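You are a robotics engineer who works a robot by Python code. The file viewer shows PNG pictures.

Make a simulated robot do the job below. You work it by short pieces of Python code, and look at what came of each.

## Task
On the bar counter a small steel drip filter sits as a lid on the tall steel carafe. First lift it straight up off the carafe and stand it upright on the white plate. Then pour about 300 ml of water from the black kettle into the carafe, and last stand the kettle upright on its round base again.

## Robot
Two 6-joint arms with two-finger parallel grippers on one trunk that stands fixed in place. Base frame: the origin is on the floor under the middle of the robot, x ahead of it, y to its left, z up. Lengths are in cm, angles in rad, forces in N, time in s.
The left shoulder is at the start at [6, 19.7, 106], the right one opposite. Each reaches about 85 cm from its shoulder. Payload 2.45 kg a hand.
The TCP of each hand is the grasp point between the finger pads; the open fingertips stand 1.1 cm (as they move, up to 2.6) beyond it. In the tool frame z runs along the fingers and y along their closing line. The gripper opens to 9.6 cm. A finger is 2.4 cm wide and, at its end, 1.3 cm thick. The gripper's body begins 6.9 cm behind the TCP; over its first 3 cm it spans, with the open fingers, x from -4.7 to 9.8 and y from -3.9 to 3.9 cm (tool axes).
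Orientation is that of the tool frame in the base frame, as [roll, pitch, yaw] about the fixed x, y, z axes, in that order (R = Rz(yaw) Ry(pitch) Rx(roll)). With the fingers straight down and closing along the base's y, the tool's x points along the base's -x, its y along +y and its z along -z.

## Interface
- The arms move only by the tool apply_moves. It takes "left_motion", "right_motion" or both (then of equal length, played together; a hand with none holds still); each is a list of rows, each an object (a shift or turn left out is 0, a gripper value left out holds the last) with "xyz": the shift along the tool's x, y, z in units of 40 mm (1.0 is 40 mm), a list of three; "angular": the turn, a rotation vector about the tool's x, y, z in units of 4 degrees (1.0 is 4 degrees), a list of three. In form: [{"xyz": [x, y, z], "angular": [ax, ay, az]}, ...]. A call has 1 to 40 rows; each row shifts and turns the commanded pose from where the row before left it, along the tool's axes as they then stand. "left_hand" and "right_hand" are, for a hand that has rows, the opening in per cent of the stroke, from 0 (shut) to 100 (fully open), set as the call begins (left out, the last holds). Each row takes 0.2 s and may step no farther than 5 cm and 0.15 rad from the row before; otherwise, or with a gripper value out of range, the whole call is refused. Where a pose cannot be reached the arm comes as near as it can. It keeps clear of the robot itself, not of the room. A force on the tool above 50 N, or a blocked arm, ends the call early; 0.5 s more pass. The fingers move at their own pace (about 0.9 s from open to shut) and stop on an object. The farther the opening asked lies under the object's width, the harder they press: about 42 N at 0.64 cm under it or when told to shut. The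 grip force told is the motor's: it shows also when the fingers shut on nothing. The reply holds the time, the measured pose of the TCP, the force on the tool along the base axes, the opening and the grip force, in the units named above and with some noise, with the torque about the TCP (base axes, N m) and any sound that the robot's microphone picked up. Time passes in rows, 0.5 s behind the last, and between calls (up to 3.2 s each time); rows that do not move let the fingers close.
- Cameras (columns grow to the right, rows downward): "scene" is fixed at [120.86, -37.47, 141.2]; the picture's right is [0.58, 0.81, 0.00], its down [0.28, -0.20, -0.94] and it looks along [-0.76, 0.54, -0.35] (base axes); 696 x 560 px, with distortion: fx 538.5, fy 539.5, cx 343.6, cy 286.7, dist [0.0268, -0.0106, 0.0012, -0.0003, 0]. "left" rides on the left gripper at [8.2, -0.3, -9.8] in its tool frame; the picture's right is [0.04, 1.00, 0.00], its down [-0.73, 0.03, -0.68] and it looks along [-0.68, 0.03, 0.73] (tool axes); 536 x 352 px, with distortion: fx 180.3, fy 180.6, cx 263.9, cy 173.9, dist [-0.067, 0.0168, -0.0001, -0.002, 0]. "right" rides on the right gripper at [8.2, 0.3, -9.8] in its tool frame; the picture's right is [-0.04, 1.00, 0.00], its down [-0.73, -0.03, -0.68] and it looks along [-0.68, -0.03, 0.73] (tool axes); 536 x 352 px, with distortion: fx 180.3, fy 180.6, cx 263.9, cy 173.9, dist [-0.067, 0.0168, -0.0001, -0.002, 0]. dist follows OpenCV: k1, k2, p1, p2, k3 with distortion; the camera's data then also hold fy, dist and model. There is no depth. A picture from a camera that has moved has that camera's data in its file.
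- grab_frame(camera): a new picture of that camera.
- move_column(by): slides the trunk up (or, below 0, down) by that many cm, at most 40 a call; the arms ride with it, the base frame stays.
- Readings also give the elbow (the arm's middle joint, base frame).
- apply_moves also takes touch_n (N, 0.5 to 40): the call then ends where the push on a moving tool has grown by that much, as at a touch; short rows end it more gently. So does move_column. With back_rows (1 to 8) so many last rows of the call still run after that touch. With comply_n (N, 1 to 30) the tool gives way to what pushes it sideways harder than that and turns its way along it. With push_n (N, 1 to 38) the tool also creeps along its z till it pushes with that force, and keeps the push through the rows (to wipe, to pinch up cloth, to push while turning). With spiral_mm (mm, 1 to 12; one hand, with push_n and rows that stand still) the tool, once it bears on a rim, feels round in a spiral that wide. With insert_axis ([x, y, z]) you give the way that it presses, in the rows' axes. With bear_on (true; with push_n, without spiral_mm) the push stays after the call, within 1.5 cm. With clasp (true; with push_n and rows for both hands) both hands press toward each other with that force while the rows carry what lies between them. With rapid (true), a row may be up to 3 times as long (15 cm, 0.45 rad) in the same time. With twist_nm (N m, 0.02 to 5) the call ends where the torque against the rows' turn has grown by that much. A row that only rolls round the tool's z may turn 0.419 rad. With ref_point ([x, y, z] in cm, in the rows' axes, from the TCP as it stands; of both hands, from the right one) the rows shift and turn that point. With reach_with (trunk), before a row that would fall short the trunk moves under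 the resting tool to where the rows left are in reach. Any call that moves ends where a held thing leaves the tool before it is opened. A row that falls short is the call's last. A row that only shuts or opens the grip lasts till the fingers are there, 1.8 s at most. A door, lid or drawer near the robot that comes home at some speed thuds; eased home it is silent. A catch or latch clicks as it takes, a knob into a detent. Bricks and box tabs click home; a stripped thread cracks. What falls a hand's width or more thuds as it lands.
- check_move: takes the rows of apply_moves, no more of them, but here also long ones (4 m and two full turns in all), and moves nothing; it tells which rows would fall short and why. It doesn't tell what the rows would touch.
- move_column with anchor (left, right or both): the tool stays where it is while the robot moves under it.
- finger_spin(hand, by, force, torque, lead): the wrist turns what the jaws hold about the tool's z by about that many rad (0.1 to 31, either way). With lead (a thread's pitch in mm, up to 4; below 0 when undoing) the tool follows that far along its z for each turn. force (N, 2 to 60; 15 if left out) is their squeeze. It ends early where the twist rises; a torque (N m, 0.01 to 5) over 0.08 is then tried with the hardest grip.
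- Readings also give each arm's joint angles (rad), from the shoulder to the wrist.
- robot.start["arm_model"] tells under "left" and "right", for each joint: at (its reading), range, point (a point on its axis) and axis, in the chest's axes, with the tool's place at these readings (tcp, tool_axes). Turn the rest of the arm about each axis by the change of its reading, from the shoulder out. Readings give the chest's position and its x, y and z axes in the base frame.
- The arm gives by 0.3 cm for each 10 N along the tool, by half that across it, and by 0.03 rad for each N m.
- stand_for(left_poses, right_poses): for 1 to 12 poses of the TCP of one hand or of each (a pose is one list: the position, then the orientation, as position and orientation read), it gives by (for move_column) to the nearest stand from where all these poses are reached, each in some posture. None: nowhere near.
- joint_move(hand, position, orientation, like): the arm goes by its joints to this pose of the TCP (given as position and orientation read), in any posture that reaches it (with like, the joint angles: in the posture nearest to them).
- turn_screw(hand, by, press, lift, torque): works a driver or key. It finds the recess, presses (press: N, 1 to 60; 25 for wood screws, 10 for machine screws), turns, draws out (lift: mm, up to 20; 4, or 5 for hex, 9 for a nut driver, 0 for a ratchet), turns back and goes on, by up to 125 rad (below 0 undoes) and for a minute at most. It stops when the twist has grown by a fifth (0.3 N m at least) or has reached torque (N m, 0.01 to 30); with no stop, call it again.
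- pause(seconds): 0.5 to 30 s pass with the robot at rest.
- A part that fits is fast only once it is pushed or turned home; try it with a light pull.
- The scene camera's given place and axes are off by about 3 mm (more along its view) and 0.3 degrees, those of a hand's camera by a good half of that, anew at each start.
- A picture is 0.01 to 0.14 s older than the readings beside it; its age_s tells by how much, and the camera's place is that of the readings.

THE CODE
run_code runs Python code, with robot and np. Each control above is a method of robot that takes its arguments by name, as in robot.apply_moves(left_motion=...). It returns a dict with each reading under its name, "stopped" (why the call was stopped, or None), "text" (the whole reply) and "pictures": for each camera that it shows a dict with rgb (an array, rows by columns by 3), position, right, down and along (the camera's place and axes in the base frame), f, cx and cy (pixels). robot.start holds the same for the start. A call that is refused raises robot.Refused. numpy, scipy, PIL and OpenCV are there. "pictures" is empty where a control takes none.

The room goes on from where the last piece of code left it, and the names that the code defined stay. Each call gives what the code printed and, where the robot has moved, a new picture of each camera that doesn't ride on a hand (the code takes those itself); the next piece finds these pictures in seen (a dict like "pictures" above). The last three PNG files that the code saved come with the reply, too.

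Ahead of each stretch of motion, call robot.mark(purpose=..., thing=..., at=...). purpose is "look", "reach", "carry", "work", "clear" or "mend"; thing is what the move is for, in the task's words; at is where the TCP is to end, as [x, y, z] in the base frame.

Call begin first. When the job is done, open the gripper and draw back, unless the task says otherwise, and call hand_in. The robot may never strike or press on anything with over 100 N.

Request:
begin()

```text
The code runs in /workdir/runs/start0.
time: 0.0
left_position: [39.37, 31.9, 129.9]
left_orientation: [3.141, 0.003, -3.141]
left_ft_force: [0.1, -0.8, 0.3]
left_moment: [0.02, 0.0, 0.01]
left_grip_width: 9.61
left_grip_force: 0.0
left_joint angles: [-0.134, 0.164, 0.0, 0.979, -0.386, 2.012, -0.03]
left_elbow: [14.89, 29.77, 136.82]
right_position: [36.92, -4.46, 129.96]
right_orientation: [3.141, 0.002, 3.141]
right_ft_force: [0.1, 0.0, -0.3]
right_moment: [0.04, -0.01, -0.01]
right_grip_width: 9.6
right_grip_force: 0.1
right_joint angles: [-0.775, 0.377, 0.0, 1.019, -0.271, 1.981, 0.696]
right_elbow: [17.48, -19.62, 137.6]
trunk travel left (down, up): [-53.5, 5.5]
chest position: [0.14, 0.03, 105.9]
chest axes: [[1.0, 0.0004, -0.0004], [-0.0004, 1.0, 0.0], [0.0004, 0.0, 1.0]]
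at 0 s; pictures: scene
```

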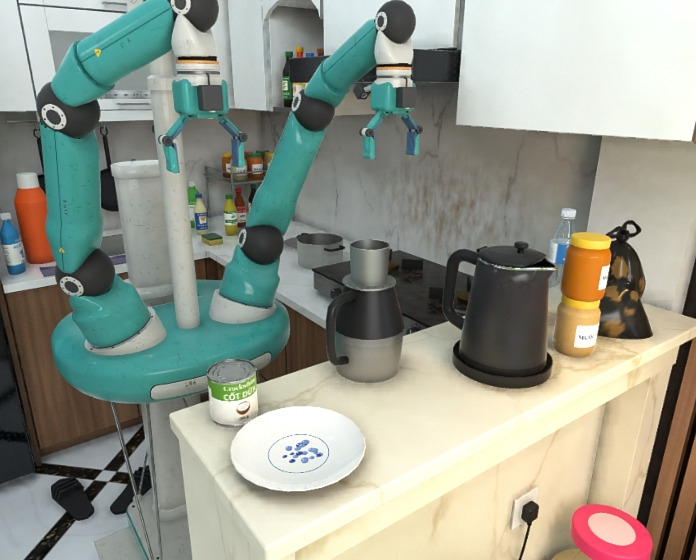

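```python
from PIL import Image
import json
print(robot.start.keys())
print(robot.start['arm_model'])
P={}
for c in ['scene','left','right']:
    r=robot.grab_frame(camera=c)
    p=r['pictures'][c]; P[c]=p
    print(c,{k:v for k,v in p.items() if k!='rgb'})
    im=Image.fromarray(p['rgb']); im=im.resize((im.width*2,im.height*2),Image.LANCZOS); im.save(c+'0.png')
```

```text
dict_keys(['stopped', 'text', 'time', 'left_position', 'left_orientation', 'left_ft_force', 'left_moment', 'left_grip_width', 'left_grip_force', 'left_joint angles', 'left_elbow', 'right_position', 'right_orientation', 'right_ft_force', 'right_moment', 'right_grip_width', 'right_grip_force', 'right_joint angles', 'right_elbow', 'trunk travel left (down, up)', 'chest position', 'chest axes', 'pictures', 'arm_model'])
{'left': {'at': [-0.13404, 0.16458, 0.0, 0.9793, -0.38624, 2.01184, -0.03037], 'range': [[-2.25147, 2.25147], [-1.46608, 2.05949], [0.0, 0.0], [0.03491, 2.56563], [-2.86234, 2.86234], [-2.00713, 2.00713], [-3.00197, 3.00197]], 'point': [[5.96, 14.29, -14.7], [5.95, 19.72, 0.15], [7.58, 22.91, 9.54], [14.84, 29.71, 31.05], [21.62, 31.26, 37.95], [39.11, 31.8, 46.31], [39.14, 31.8, 39.31]], 'axis': [[-0.0004, 0.3429, 0.9394], [0.1338, 0.931, -0.3397], [0.0, 0.0, 0.0], [0.1338, 0.931, -0.3397], [-0.9019, -0.0277, -0.4311], [-0.0309, 0.9995, 0.0002], [-0.0047, -0.0003, 1.0]], 'slides': [False, False, False, False, False, False, False], 'tcp': [39.21, 31.81, 24.15], 'tool_axes': [[-1.0, -0.0004, -0.0047], [-0.0004, 1.0, 0.0004], [0.0047, 0.0003, -1.0]]}, 'right': {'at': [-0.77528, 0.37786, 0.0, 1.01875, -0.27018, 1.9813, 0.69604], 'range': [[-2.25147, 2.25147], [-1.46608, 2.05949], [0.0, 0.0], [0.03491, 2.56563], [-2.86234, 2.86234], [-2.00713, 2.00713], [-3.00197, 3.00197]], 'point': [[5.96,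 -14.3, -14.7], [5.95, -19.72, 0.15], [8.6, -20.49, 9.81], [17.12, -19.66, 31.91], [23.09, -15.89, 38.69], [36.73, -4.49, 46.44], [36.74, -4.48, 39.44]], 'axis': [[0.0004, 0.3429, -0.9394], [-0.7, 0.671, 0.2446], [0.0, 0.0, 0.0], [-0.7, 0.671, 0.2446], [0.7033, 0.5881, 0.3994], [-0.6415, 0.7671, 0.0], [0.0003, 0.0002, -1.0]], 'slides': [False, False, False, False, False, False, False], 'tcp': [36.74, -4.48, 24.28], 'tool_axes': [[-1.0, -0.0003, -0.0003], [-0.0003, 1.0, 0.0002], [0.0003, 0.0002, -1.0]]}}
scene {'position': array([120.86, -37.47, 141.2 ]), 'right': array([0.5794, 0.815 , 0.    ]), 'down': array([ 0.2849, -0.2025, -0.9369]), 'along': array([-0.7636,  0.5429, -0.3495]), 'f': 538.5, 'cx': 343.6, 'cy': 286.7, 'fy': 539.5, 'dist': array([ 0.0268, -0.0106,  0.0012, -0.0003,  0.    ]), 'model': 'radial', 'age_s': 0.02}
left {'position': array([ 31.14,  31.55, 139.57]), 'right': array([-4.000e-02,  9.992e-01, -6.000e-04]), 'down': array([0.7313, 0.0298, 0.6813]), 'along': array([ 0.6808,  0.0268, -0.732 ]), 'f': 180.3, 'cx': 263.9, 'cy': 173.9, 'fy': 180.6, 'dist': array([-0.067 ,  0.0168, -0.0001, -0.002 ,  0.    ]), 'model': 'radial', 'age_s': 0.039}
right {'position': array([ 28.55,  -3.99, 139.62]), 'right': array([ 4.050e-02,  9.992e-01, -7.000e-04]), 'down': array([ 0.7333, -0.0292,  0.6792]), 'along': array([ 0.6787, -0.0281, -0.7339]), 'f': 180.3, 'cx': 263.9, 'cy': 173.9, 'fy': 180.6, 'dist': array([-0.067 ,  0.0168, -0.0001, -0.002 ,  0.    ]), 'model': 'radial', 'age_s': 0.028}
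at 0 s; pictures: scene0.png, left0.png, right0.png
```

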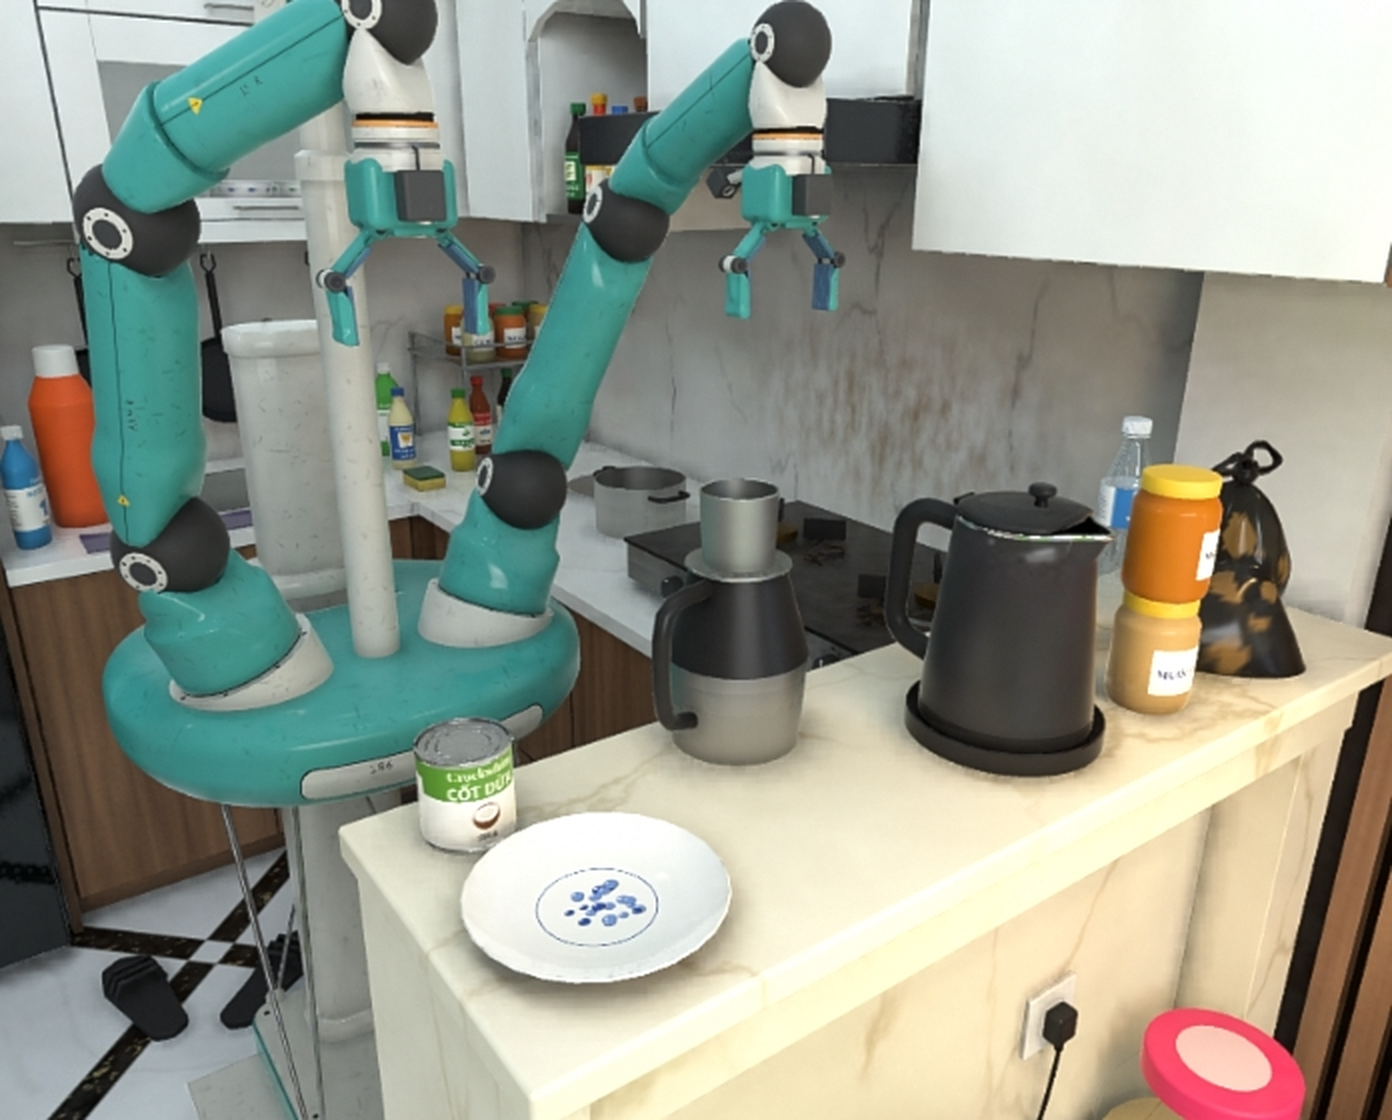

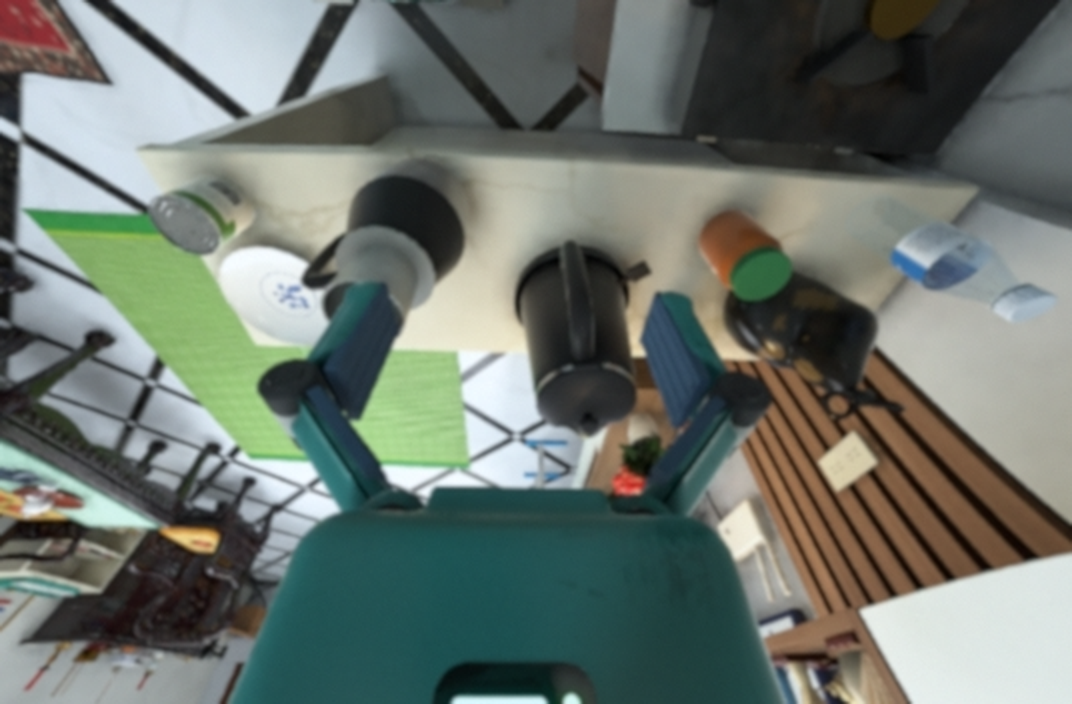

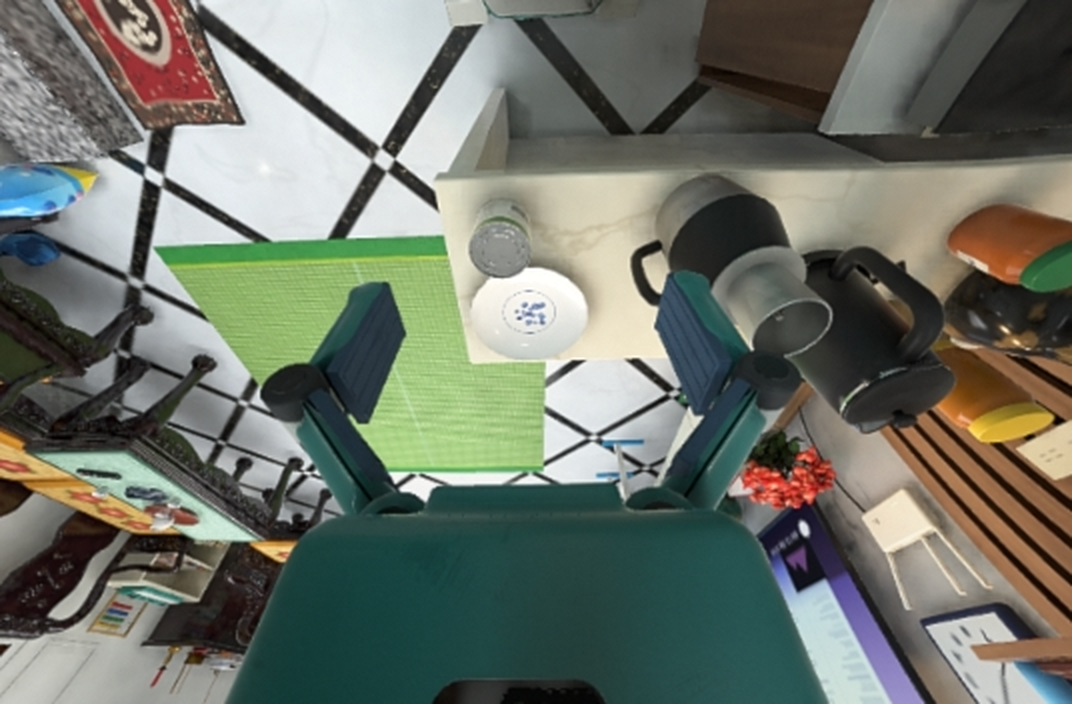

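```python
import cv2
from PIL import ImageDraw
from scipy.spatial.transform import Rotation as Rot
def Kmat(p): return np.array([[p['f'],0,p['cx']],[0,p.get('fy',p['f']),p['cy']],[0,0,1]])
def Rcam(p):
    M=np.array([p['right'],p['down'],p['along']]).T
    u,s,vt=np.linalg.svd(M); return u@vt
def ray(p,uv):
    n=cv2.undistortPointsIter(np.array([[uv]],float),Kmat(p),np.array(p['dist']),None,None,(3,100,1e-9))[0,0]
    d=Rcam(p)@np.array([n[0],n[1],1]); return np.array(p['position'],float),d/np.linalg.norm(d)
def proj(p,X):
    X=np.atleast_2d(np.array(X,float)); Xc=(X-p['position'])@Rcam(p)
    uv,_=cv2.projectPoints(Xc,np.zeros(3),np.zeros(3),Kmat(p),np.array(p['dist'])); return uv[:,0]
def onz(p,uv,z):
    o,d=ray(p,uv); return o+d*(z-o[2])/d[2]
def tri(obs):
    A=np.zeros((3,3));b=np.zeros(3)
    for p,uv in obs:
        o,d=ray(p,uv);M=np.eye(3)-np.outer(d,d);A+=M;b+=M@o
    X=np.linalg.solve(A,b)
    return X,[np.round(proj(p,X)[0]-uv,1) for p,uv in obs]
def crop(p,box,s,name,curves=(),grid=10):
    x0,y0,x1,y1=box
    im=Image.fromarray(p['rgb']).crop(box).resize(((x1-x0)*s,(y1-y0)*s),Image.BICUBIC)
    d=ImageDraw.Draw(im)
    f=lambda u,v:((u-x0+.5)*s,(v-y0+.5)*s)
    if grid:
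        for u in range(-(-x0//grid)*grid,x1,grid):
            X=f(u,0)[0]; d.line([(X,0),(X,6)],fill=(255,0,0)); d.text((X+2,6),str(u),fill=(255,0,0))
            for v in range(-(-y0//grid)*grid,y1,grid):
                X,Y=f(u,v); d.rectangle([X-.5,Y-.5,X+.5,Y+.5],fill=(255,0,0))
        for v in range(-(-y0//grid)*grid,y1,grid):
            Y=f(0,v)[1]; d.line([(0,Y),(6,Y)],fill=(255,0,0)); d.text((8,Y-5),str(v),fill=(255,0,0))
    for c in curves:
        for u,v in proj(p,c):
            X,Y=f(u,v); d.ellipse([X-1,Y-1,X+1,Y+1],fill=(0,255,0))
    im.save(name)
crop(P['scene'],(310,225,420,395),7,'a.png')
crop(P['scene'],(430,225,580,395),7,'b.png')
crop(P['right'],(300,75,490,230),6,'c.png')
```

```text
at 0 s; pictures: a.png, b.png, c.png
```

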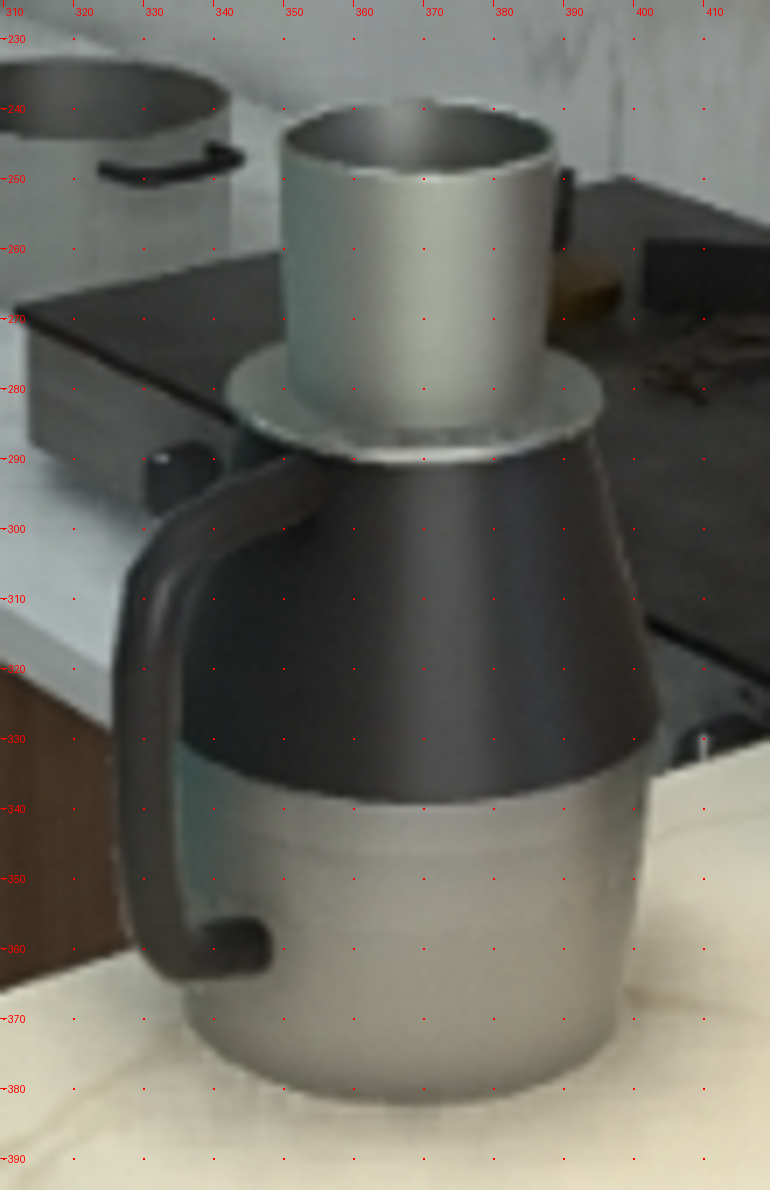

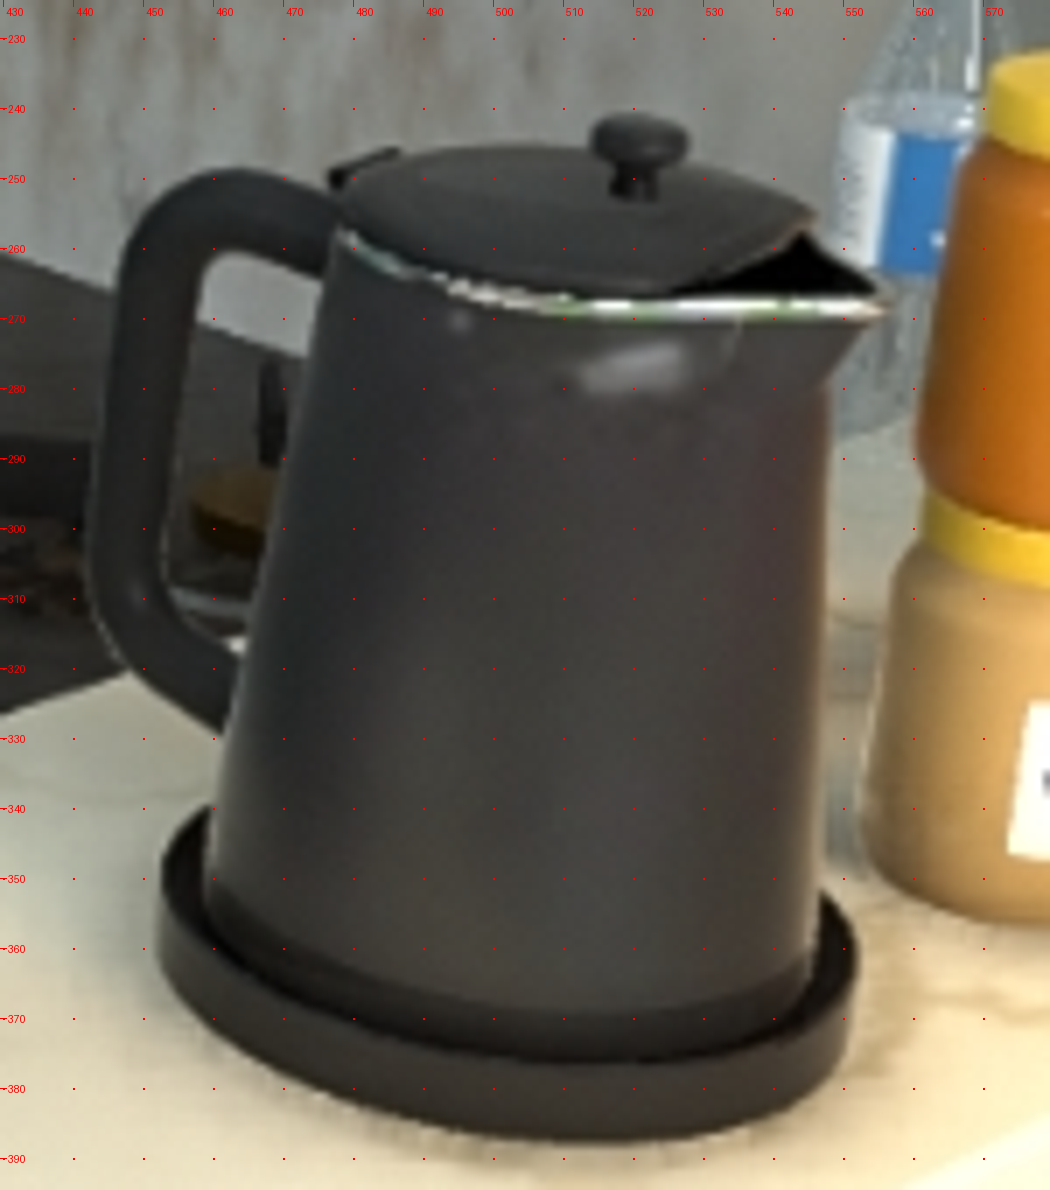

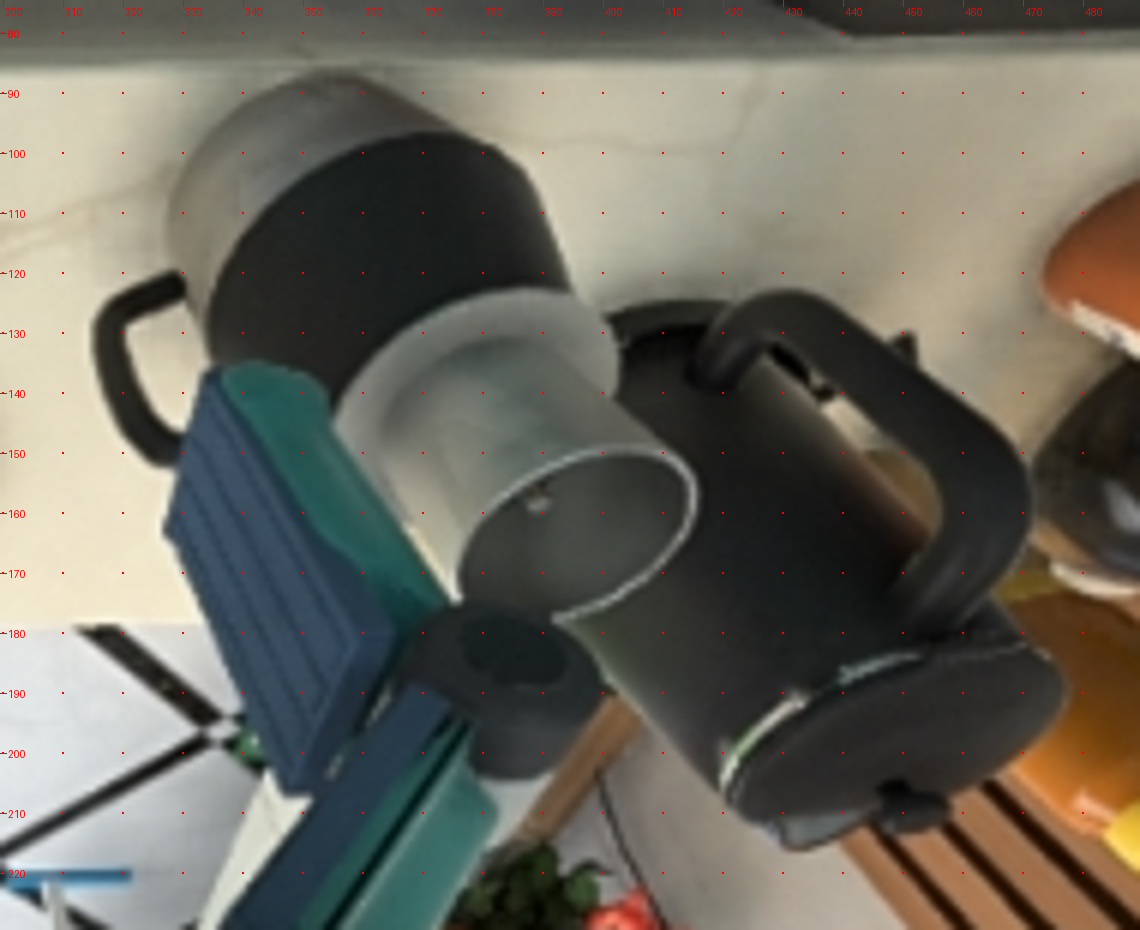

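```python
S,L,R=P['scene'],P['left'],P['right']
print('filter top',tri([(S,(369.2,244.2)),(R,(395.5,163.5))]))
print('knob',tri([(S,(520.8,244.5)),(R,(452,210)),(L,(294,212))]))
print('spout',tri([(S,(556.5,267.5)),(R,(431,215))]))
print('plate',tri([(S,(298.8,453.5)),(R,(264.3,155.3)),(L,(143.5,146.5))]))
print('corner',tri([(S,(170,414.5)),(R,(218,89.5)),(L,(70,74.5))]))
crop(L,(235,105,345,225),9,'a.png')
crop(S,(195,350,380,505),6,'b.png')
crop(R,(210,80,310,190),9,'c.png')
```

```text
filter top (array([ 49.3953245 ,  18.89118585, 115.27468817]), [array([ 0.3, -0.3]), array([-0.4, -0.3])])
knob (array([ 64.85982195,  40.02486409, 115.44165468]), [array([-0.5, -1. ]), array([-1.8,  0.6]), array([ 1.2, -0.8])])
spout (array([ 71.41852543,  41.39940658, 112.42452887]), [array([-0.4,  0.8]), array([0.5, 0.4])])
plate (array([64.67603854, -5.5764065 , 91.92372518]), [array([-1., -1.]), array([-0.7,  0.8]), array([ 1.3, -0.7])])
corner (array([ 43.53576227, -16.75427453,  91.14609886]), [array([ 1.5, -0.1]), array([-0.8,  1.3]), array([-0.6, -1.7])])
at 0 s; pictures: a.png, b.png, c.png
```

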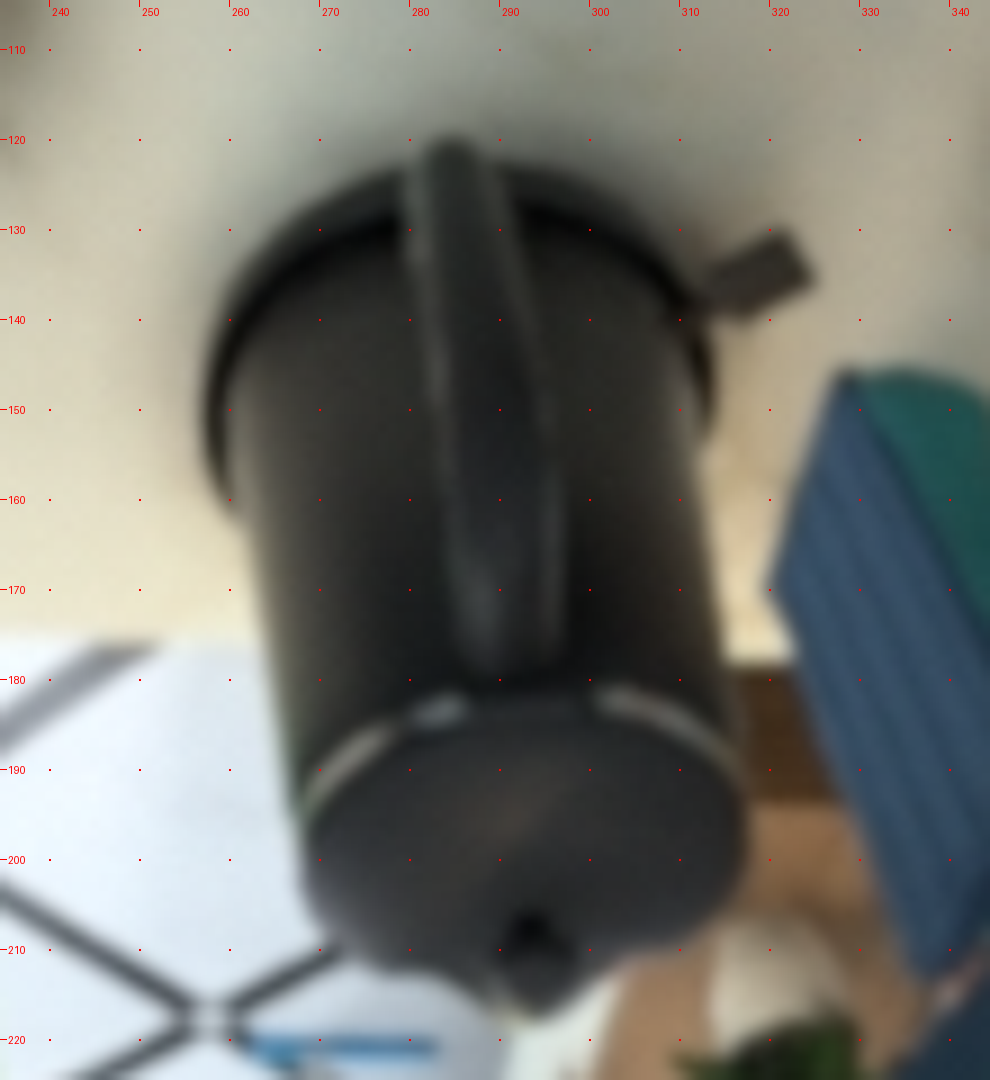

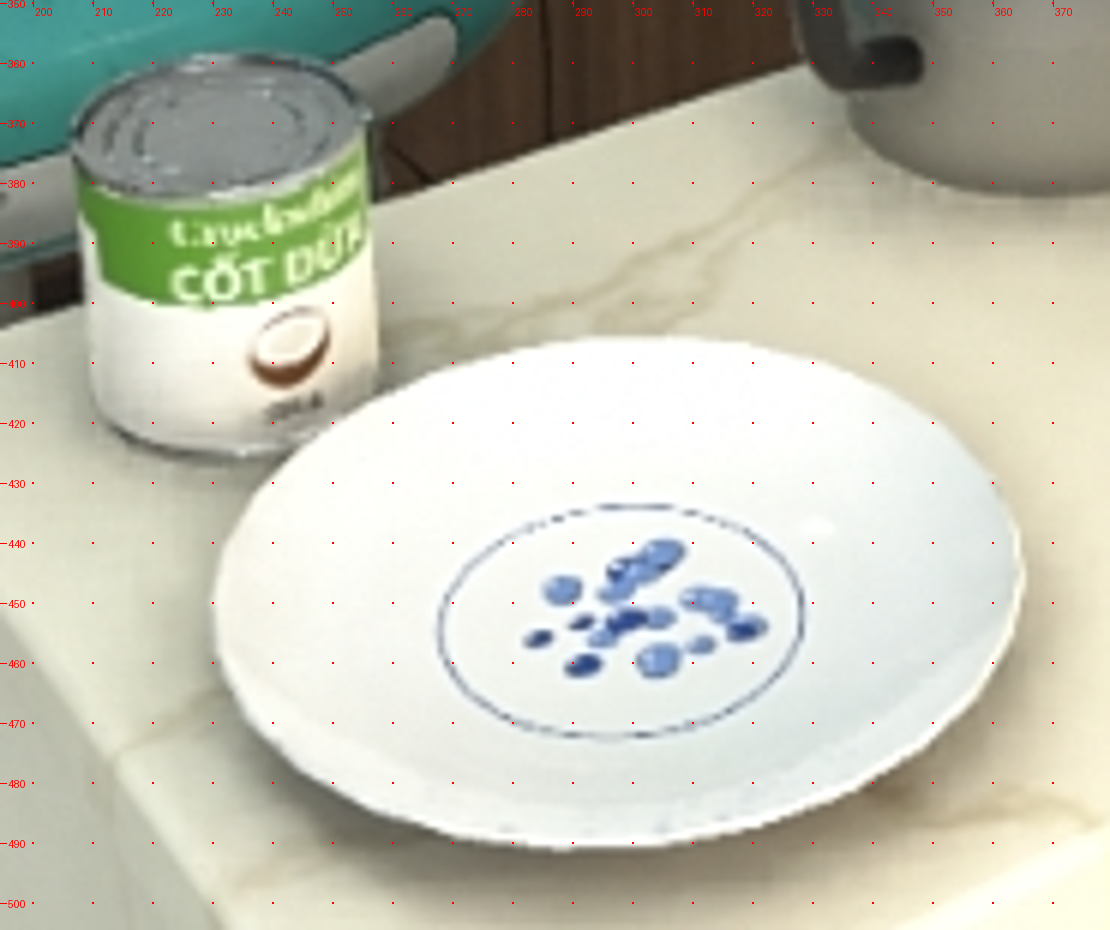

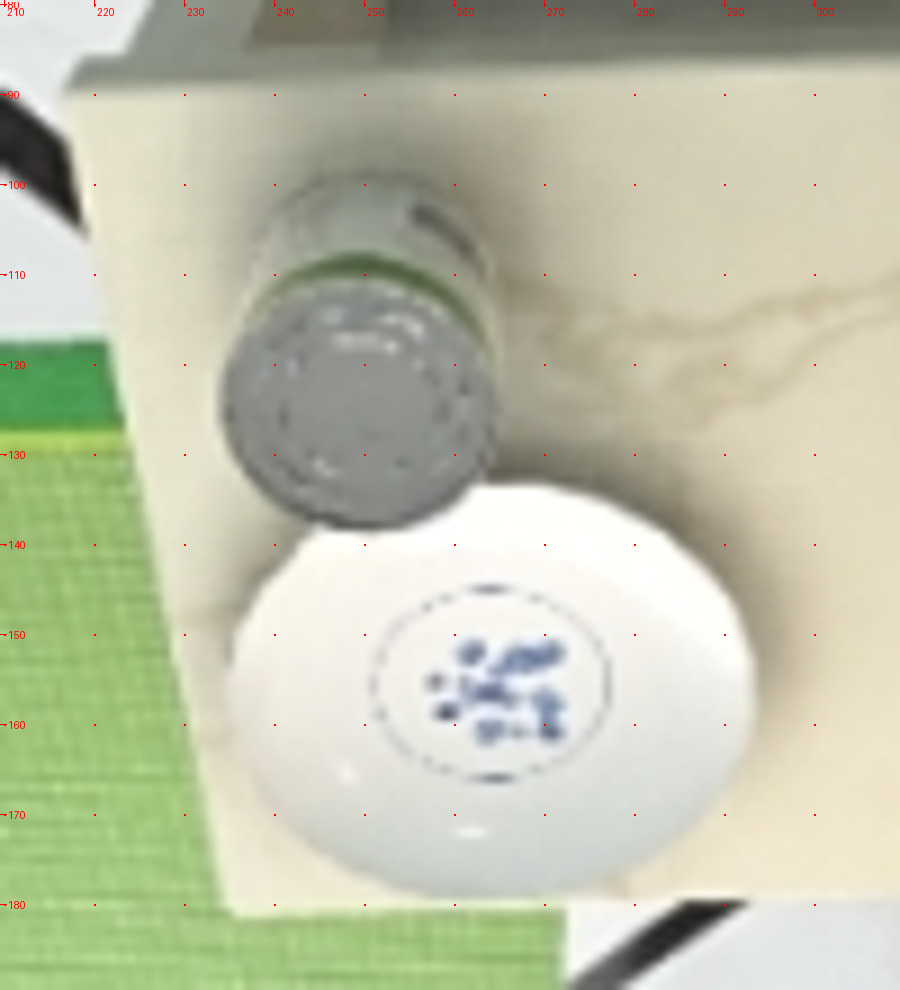

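```python
from scipy.optimize import least_squares
def circ(c,r,n=120):
    t=np.linspace(0,2*np.pi,n,endpoint=False); return np.c_[c[0]+r*np.cos(t),c[1]+r*np.sin(t),np.full(n,c[2])]
def cres(obs,c,r):
    out=[]
    for p,pts in obs:
        uv=proj(p,circ(c,r,360)).astype(np.float32)
        for q in pts: out.append(cv2.pointPolygonTest(uv,(float(q[0]),float(q[1])),True))
    return np.array(out)
def fitc(obs,x0,fix={}):
    idx=[i for i in range(4) if i not in fix]
    def full(x):
        y=np.array(x0,float); y[idx]=x
        for k,v in fix.items(): y[k]=v
        return y
    s=least_squares(lambda x:cres(obs,full(x)[:3],full(x)[3]),np.array(x0,float)[idx],diff_step=1e-4)
    return np.round(full(s.x),2),round(float(np.sqrt(np.mean(s.fun**2))),2)
def cp(box,s,pts): return [(box[0]+x/s-.5,box[1]+y/s-.5) for x,y in pts]
A=lambda pts:cp((310,225),7,pts); B=lambda pts:cp((430,225),7,pts); C=lambda pts:cp((300,75),6,pts)
print('ftop',fitc([(S,A([(281,142),(556,143),(420,99),(420,177),(330,110),(510,112)])),(R,C([(697,495),(640,446),(560,456),(490,505),(458,575),(560,621),(660,570)]))],[49.4,18.9,115.3,3.3]))
print('flange',fitc([(S,A([(225,392),(604,394),(410,455),(300,441),(520,440),(270,350),(560,350)])),(R,C([(520,287),(600,308),(620,370),(430,313),(370,362),(335,420)]))],[49.4,18.9,108.5,4.7]))
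print('belly',fitc([(S,A([(180,738),(300,790),(430,804),(560,788),(660,722)])),(R,C([(208,345),(240,235),(330,155),(430,131),(500,147)]))],[49.4,18.9,100,6.5]))
print('cbot',fitc([(S,A([(185,1015),(260,1080),(400,1105),(540,1083),(618,1020)])),(R,C([(167,235),(200,150),(260,98),(335,72)]))],[49.4,18.9,91,6]))
D=lambda pts:cp((195,350),6,pts); E=lambda pts:cp((210,80),9,pts); F=lambda pts:cp((235,105),9,pts)
print('plate ring',fitc([(S,D([(438,632),(804,612),(630,505),(610,738),(510,718),(740,702),(750,536),(515,535)])),(R,E([(372,685),(608,685),(490,589),(495,778)]))],[64.7,-5.6,92,4.6]))
print('plate rim',fitc([(S,D([(213,600),(1026,570),(630,336),(590,851),(360,815),(870,780),(870,385),(400,385)])),(R,E([(228,690),(756,690),(515,483),(490,900),(680,550),(690,830),(300,830)]))],[64.7,-5.6,94,10]))
print('k top',fitc([(S,B([(335,232),(400,270),(480,292),(560,305),(640,309)])),(R,C([(722,785),(750,735),(800,698),(860,668),(915,655),(1000,648),(1055,665)])),(L,F([(305,810),(370,745),(440,710),(620,698),(700,730),(742,775)]))],[62,39,112.4,6]))
print('base top',fitc([(S,B([(161,880),(200,812),(858,960),(825,895),(600,1063),(400,1032),(250,967),(780,1035)])),(L,F([(203,420),(715,390),(240,310),(330,230),(560,198),(650,250)]))],[62,39,93.4,8.5]))
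print('base bot',fitc([(S,B([(158,940),(240,1050),(400,1118),(600,1142),(760,1120),(845,1040)])),(L,F([(330,190),(540,165),(620,200),(270,235)])),(R,C([(700,298),(620,308)]))],[62,39,91,8.5]))
print('k band',fitc([(S,B([(208,885),(300,950),(450,998),(600,1010),(740,990),(810,950)]))],[62,39,94.4,7.5],{2:94.4}))
print('can',fitc([(S,D([(70,140),(372,120),(220,55),(220,202)])),(R,E([(220,410),(497,410),(360,290),(365,531)]))],[50,-8,99,3.7]))
```

```text
ftop (array([ 49.58,  18.89, 115.35,   3.47]), 0.61)
flange (array([ 49.48,  18.86, 108.66,   4.81]), 0.36)
belly (array([ 49.5 ,  18.85, 100.1 ,   6.63]), 0.15)
cbot (array([49.55, 18.71, 91.24,  5.87]), 0.56)
plate ring (array([64.61, -5.48, 91.9 ,  4.32]), 0.17)
plate rim (array([64.67, -5.5 , 93.38,  9.58]), 0.58)
k top (array([ 63.83,  39.77, 112.76,   6.09]), 0.97)
base top (array([63.85, 39.56, 94.  ,  8.85]), 0.51)
base bot (array([63.75, 39.67, 91.68,  8.96]), 0.63)
k band (array([62.83, 40.59, 94.4 ,  8.39]), 0.09)
can (array([49.7 , -8.45, 99.29,  3.82]), 0.47)
at 0 s; pictures: none, as the robot has not moved
```

```python
kc=np.array([63.8,39.65])
# handle plane: left cam center-line
print(tri([(S,(556.5,267.5)),(R,(431,215))]))
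for ang in [10,12,13,14,16]:
    a=np.radians(ang); u=np.array([np.cos(a),np.sin(a),0])
    pts=[np.r_[kc,z]-u*r for r,z in [(12.5,98),(12.5,105),(12,110),(7,112)]]
    print(ang,np.round(proj(L,pts),1).tolist())
print(F([(452,150),(480,400),(502,600),(515,670)]))
a=np.radians(13.5); u=np.array([np.cos(a),np.sin(a),0]); n=np.array([-u[1],u[0],0])
def onplane(p,uv,P0,n):
    o,d=ray(p,uv); return o+d*((P0-o)@n)/(d@n)
def hp(p,pts):
    return [(round(float((X-np.r_[kc,0])@u),1),round(float(X[2]),1)) for X in [onplane(p,q,np.r_[kc,0],n) for q in pts]]
print('S outer',hp(S,B([(335,203),(235,168),(160,198),(122,260),(100,420),(85,570),(100,640),(150,695),(222,735)])))
print('S inner',hp(S,B([(322,278),(230,250),(202,270),(180,420),(162,570),(180,620),(240,658)])))
print('R outer',hp(R,C([(975,615),(1020,555),(1033,495),(1010,435),(920,365),(830,300),(780,290),(730,305),(697,355)])))
print('R inner',hp(R,C([(900,585),(940,525),(930,470),(860,405),(780,345),(755,355),(735,390)])))
print('spout',hp(S,B([(890,302),(828,385)])),hp(R,C([(790,848)])))
print('knob',hp(S,B([(640,115),(635,195)])),'hinge',hp(S,B([(362,165)])))
cur=[circ([49.5,18.87,115.3],3.47),circ([49.5,18.87,108.66],4.81),circ([49.5,18.87,100.1],6.63),circ([49.5,18.87,91.3],5.87),circ([*kc,112.7],6.1),circ([*kc,94],8.9),circ([*kc,91.5],8.9),circ([*kc,94.9],7.9)]
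crop(S,(310,225,580,395),5,'a.png',cur,grid=0)
crop(R,(300,75,490,230),6,'b.png',cur,grid=0)
crop(L,(140,70,345,225),6,'c.png',cur,grid=0)
```

```text
(array([ 71.41852543,  41.39940658, 112.42452887]), [array([-0.4,  0.8]), array([0.5, 0.4])])
10 [[284.6, 120.4], [287.3, 135.1], [289.8, 150.3], [291.7, 175.2]]
12 [[282.8, 120.6], [285.3, 135.3], [287.7, 150.5], [290.6, 175.3]]
13 [[281.9, 120.8], [284.3, 135.5], [286.7, 150.7], [290.0, 175.4]]
14 [[281.1, 120.9], [283.3, 135.6], [285.7, 150.8], [289.4, 175.4]]
16 [[279.3, 121.3], [281.4, 136.0], [283.6, 151.2], [288.3, 175.6]]
[(284.72222222222223, 121.16666666666667), (287.8333333333333, 148.94444444444446), (290.27777777777777, 171.16666666666669), (291.72222222222223, 178.94444444444446)]
S outer [(-6.7, 112.1), (-9.7, 112.5), (-11.9, 111.2), (-12.9, 109.2), (-13.3, 104.4), (-13.4, 99.8), (-12.8, 97.8), (-11.0, 96.6), (-8.7, 96.0)]
S inner [(-6.9, 110.0), (-9.6, 110.2), (-10.4, 109.4), (-10.8, 105.0), (-11.0, 100.5), (-10.3, 99.1), (-8.3, 98.5)]
R outer [(-8.7, 113.5), (-11.7, 113.6), (-13.8, 112.9), (-15.1, 111.2), (-15.4, 107.2), (-15.5, 102.6), (-14.6, 100.1), (-12.6, 97.8), (-9.5, 96.8)]
R inner [(-7.5, 110.6), (-10.7, 110.7), (-12.2, 109.4), (-12.6, 105.7), (-12.6, 101.1), (-11.4, 100.0), (-9.4, 99.6)]
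spout [(7.9, 112.5), (6.7, 110.1)] [(8.2, 112.3)]
knob [(1.2, 115.9), (1.3, 113.9)] hinge [(-6.0, 113.3)]
at 0 s; pictures: a.png, b.png, c.png
```

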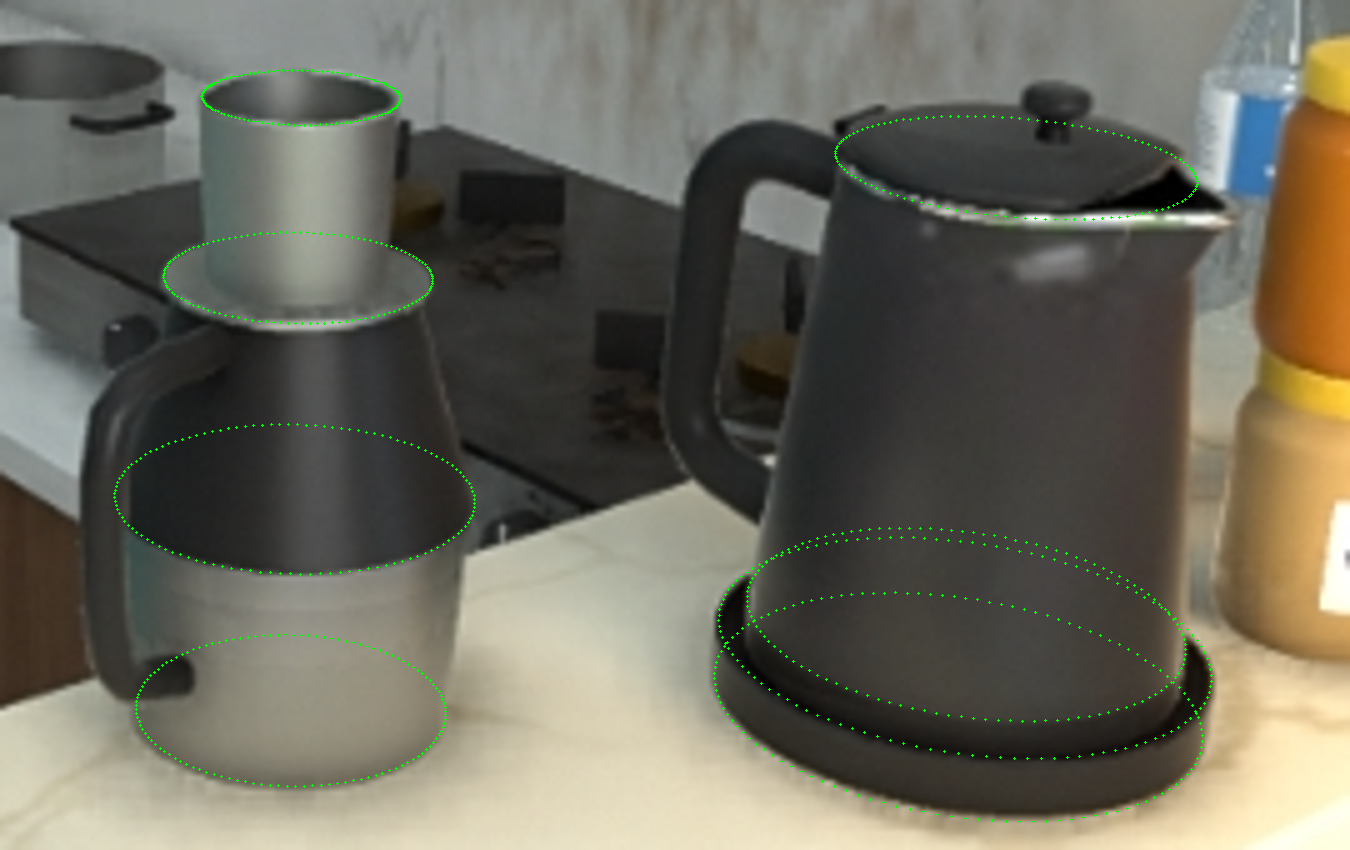

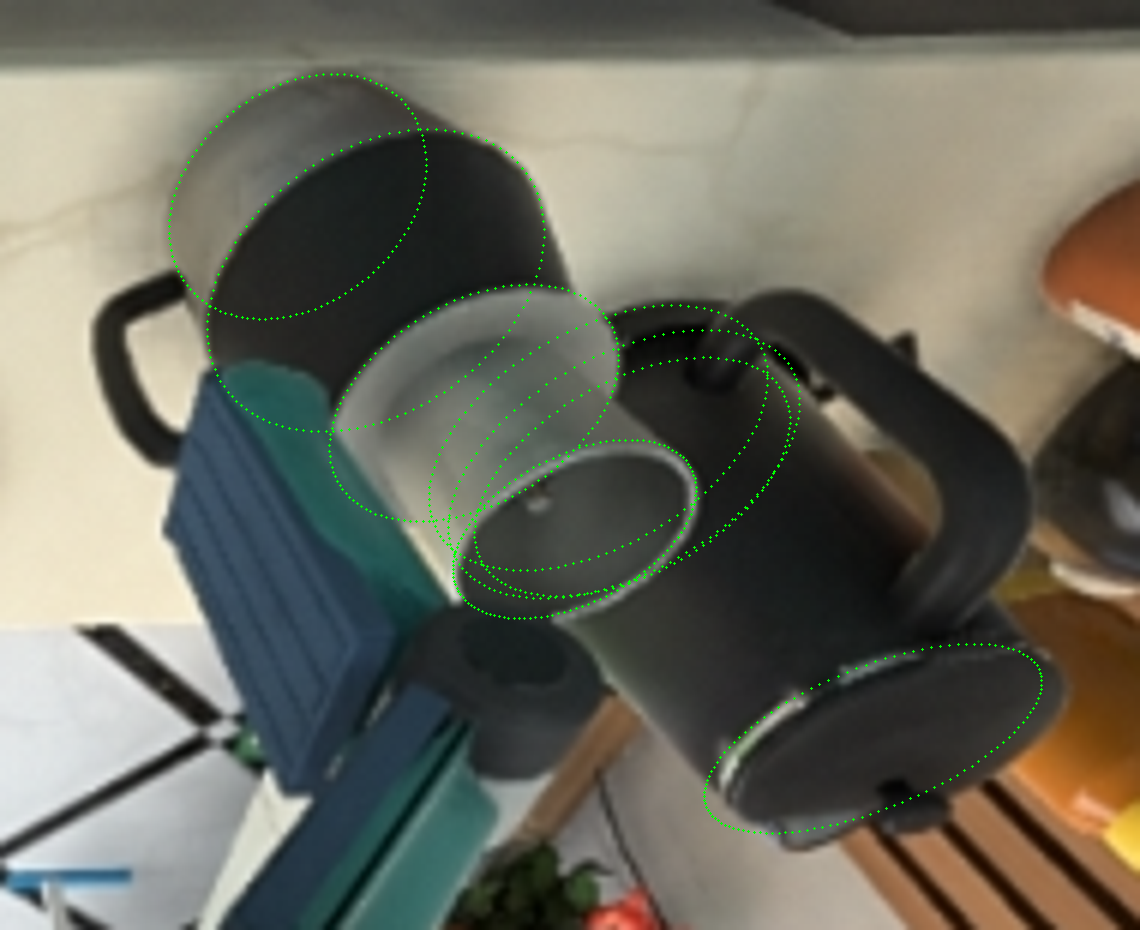

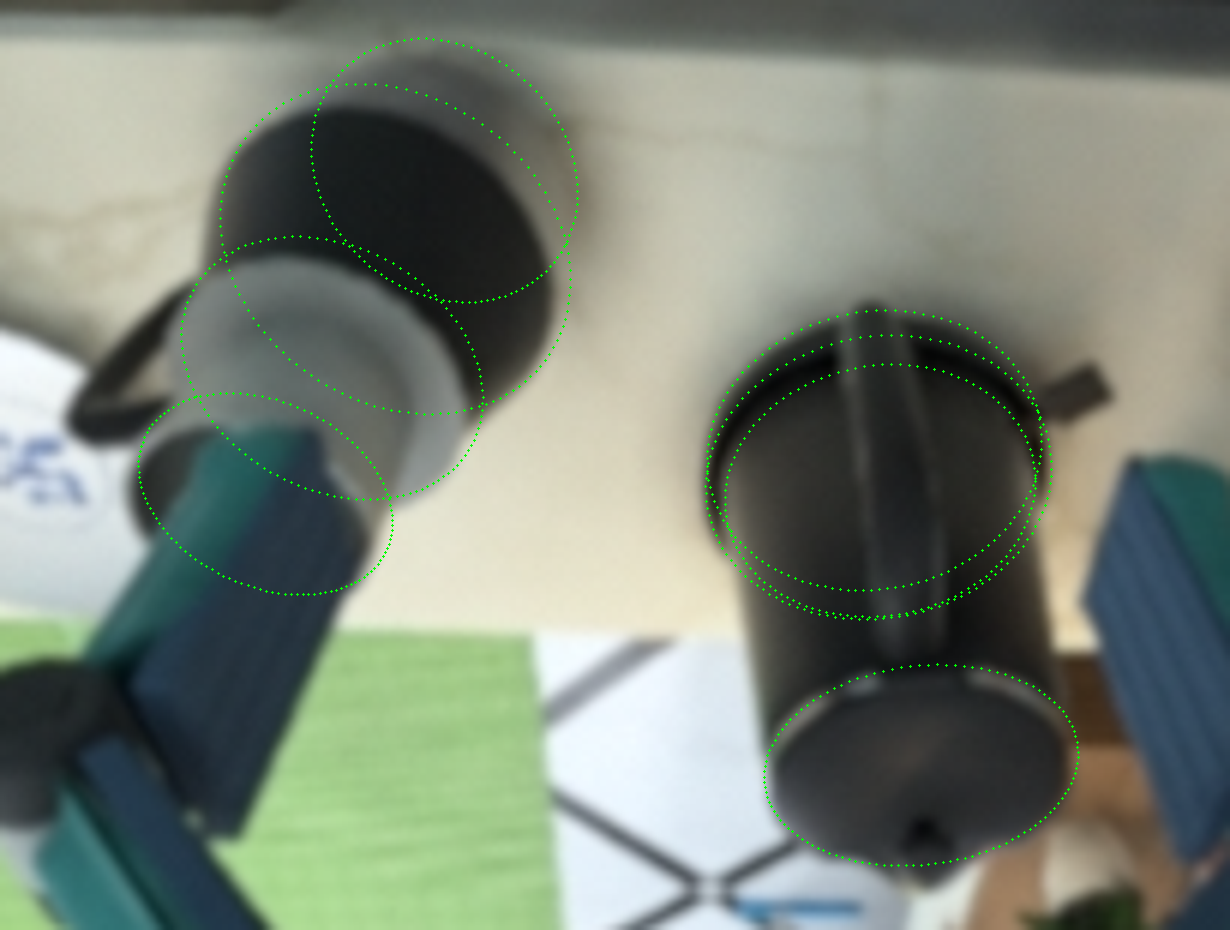

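```python
def avgframe(c,n=6):
    fr=[robot.grab_frame(camera=c) for _ in range(n)]
    ps=[f['pictures'][c] for f in fr]
    p=dict(ps[0])
    p['rgb']=np.mean([q['rgb'].astype(float) for q in ps],0).round().astype(np.uint8)
    for k in ['position','right','down','along']: p[k]=np.mean([q[k] for q in ps],0)
    p['sd']=np.std([np.r_[q['position'],q['along']] for q in ps],0)
    return p,fr[-1]
for c in ['scene','left','right']:
    p,f=avgframe(c); P[c]=p
    print(c,p['position'],p['along'],p['sd'])
print(f['text'])
S,L,R=P['scene'],P['left'],P['right']
crop(S,(150,100,260,185),9,'a.png')
crop(S,(345,75,435,170),10,'b.png')
crop(L,(60,65,245,180),7,'c.png')
```

```text
scene [120.86 -37.47 141.2 ] [-0.7636  0.5429 -0.3495] [0.00000000e+00 0.00000000e+00 2.84217094e-14 0.00000000e+00
 0.00000000e+00 0.00000000e+00]
left [ 31.14  31.55 139.57] [ 0.6808  0.0268 -0.732 ] [3.55271368e-15 0.00000000e+00 2.84217094e-14 0.00000000e+00
 0.00000000e+00 1.11022302e-16]
right [ 28.55  -3.99 139.62] [ 0.6787 -0.0281 -0.7339] [0.00000000e+00 4.44089210e-16 0.00000000e+00 0.00000000e+00
 3.46944695e-18 1.11022302e-16]
taken
at 0 s; pictures: a.png, b.png, c.png
```

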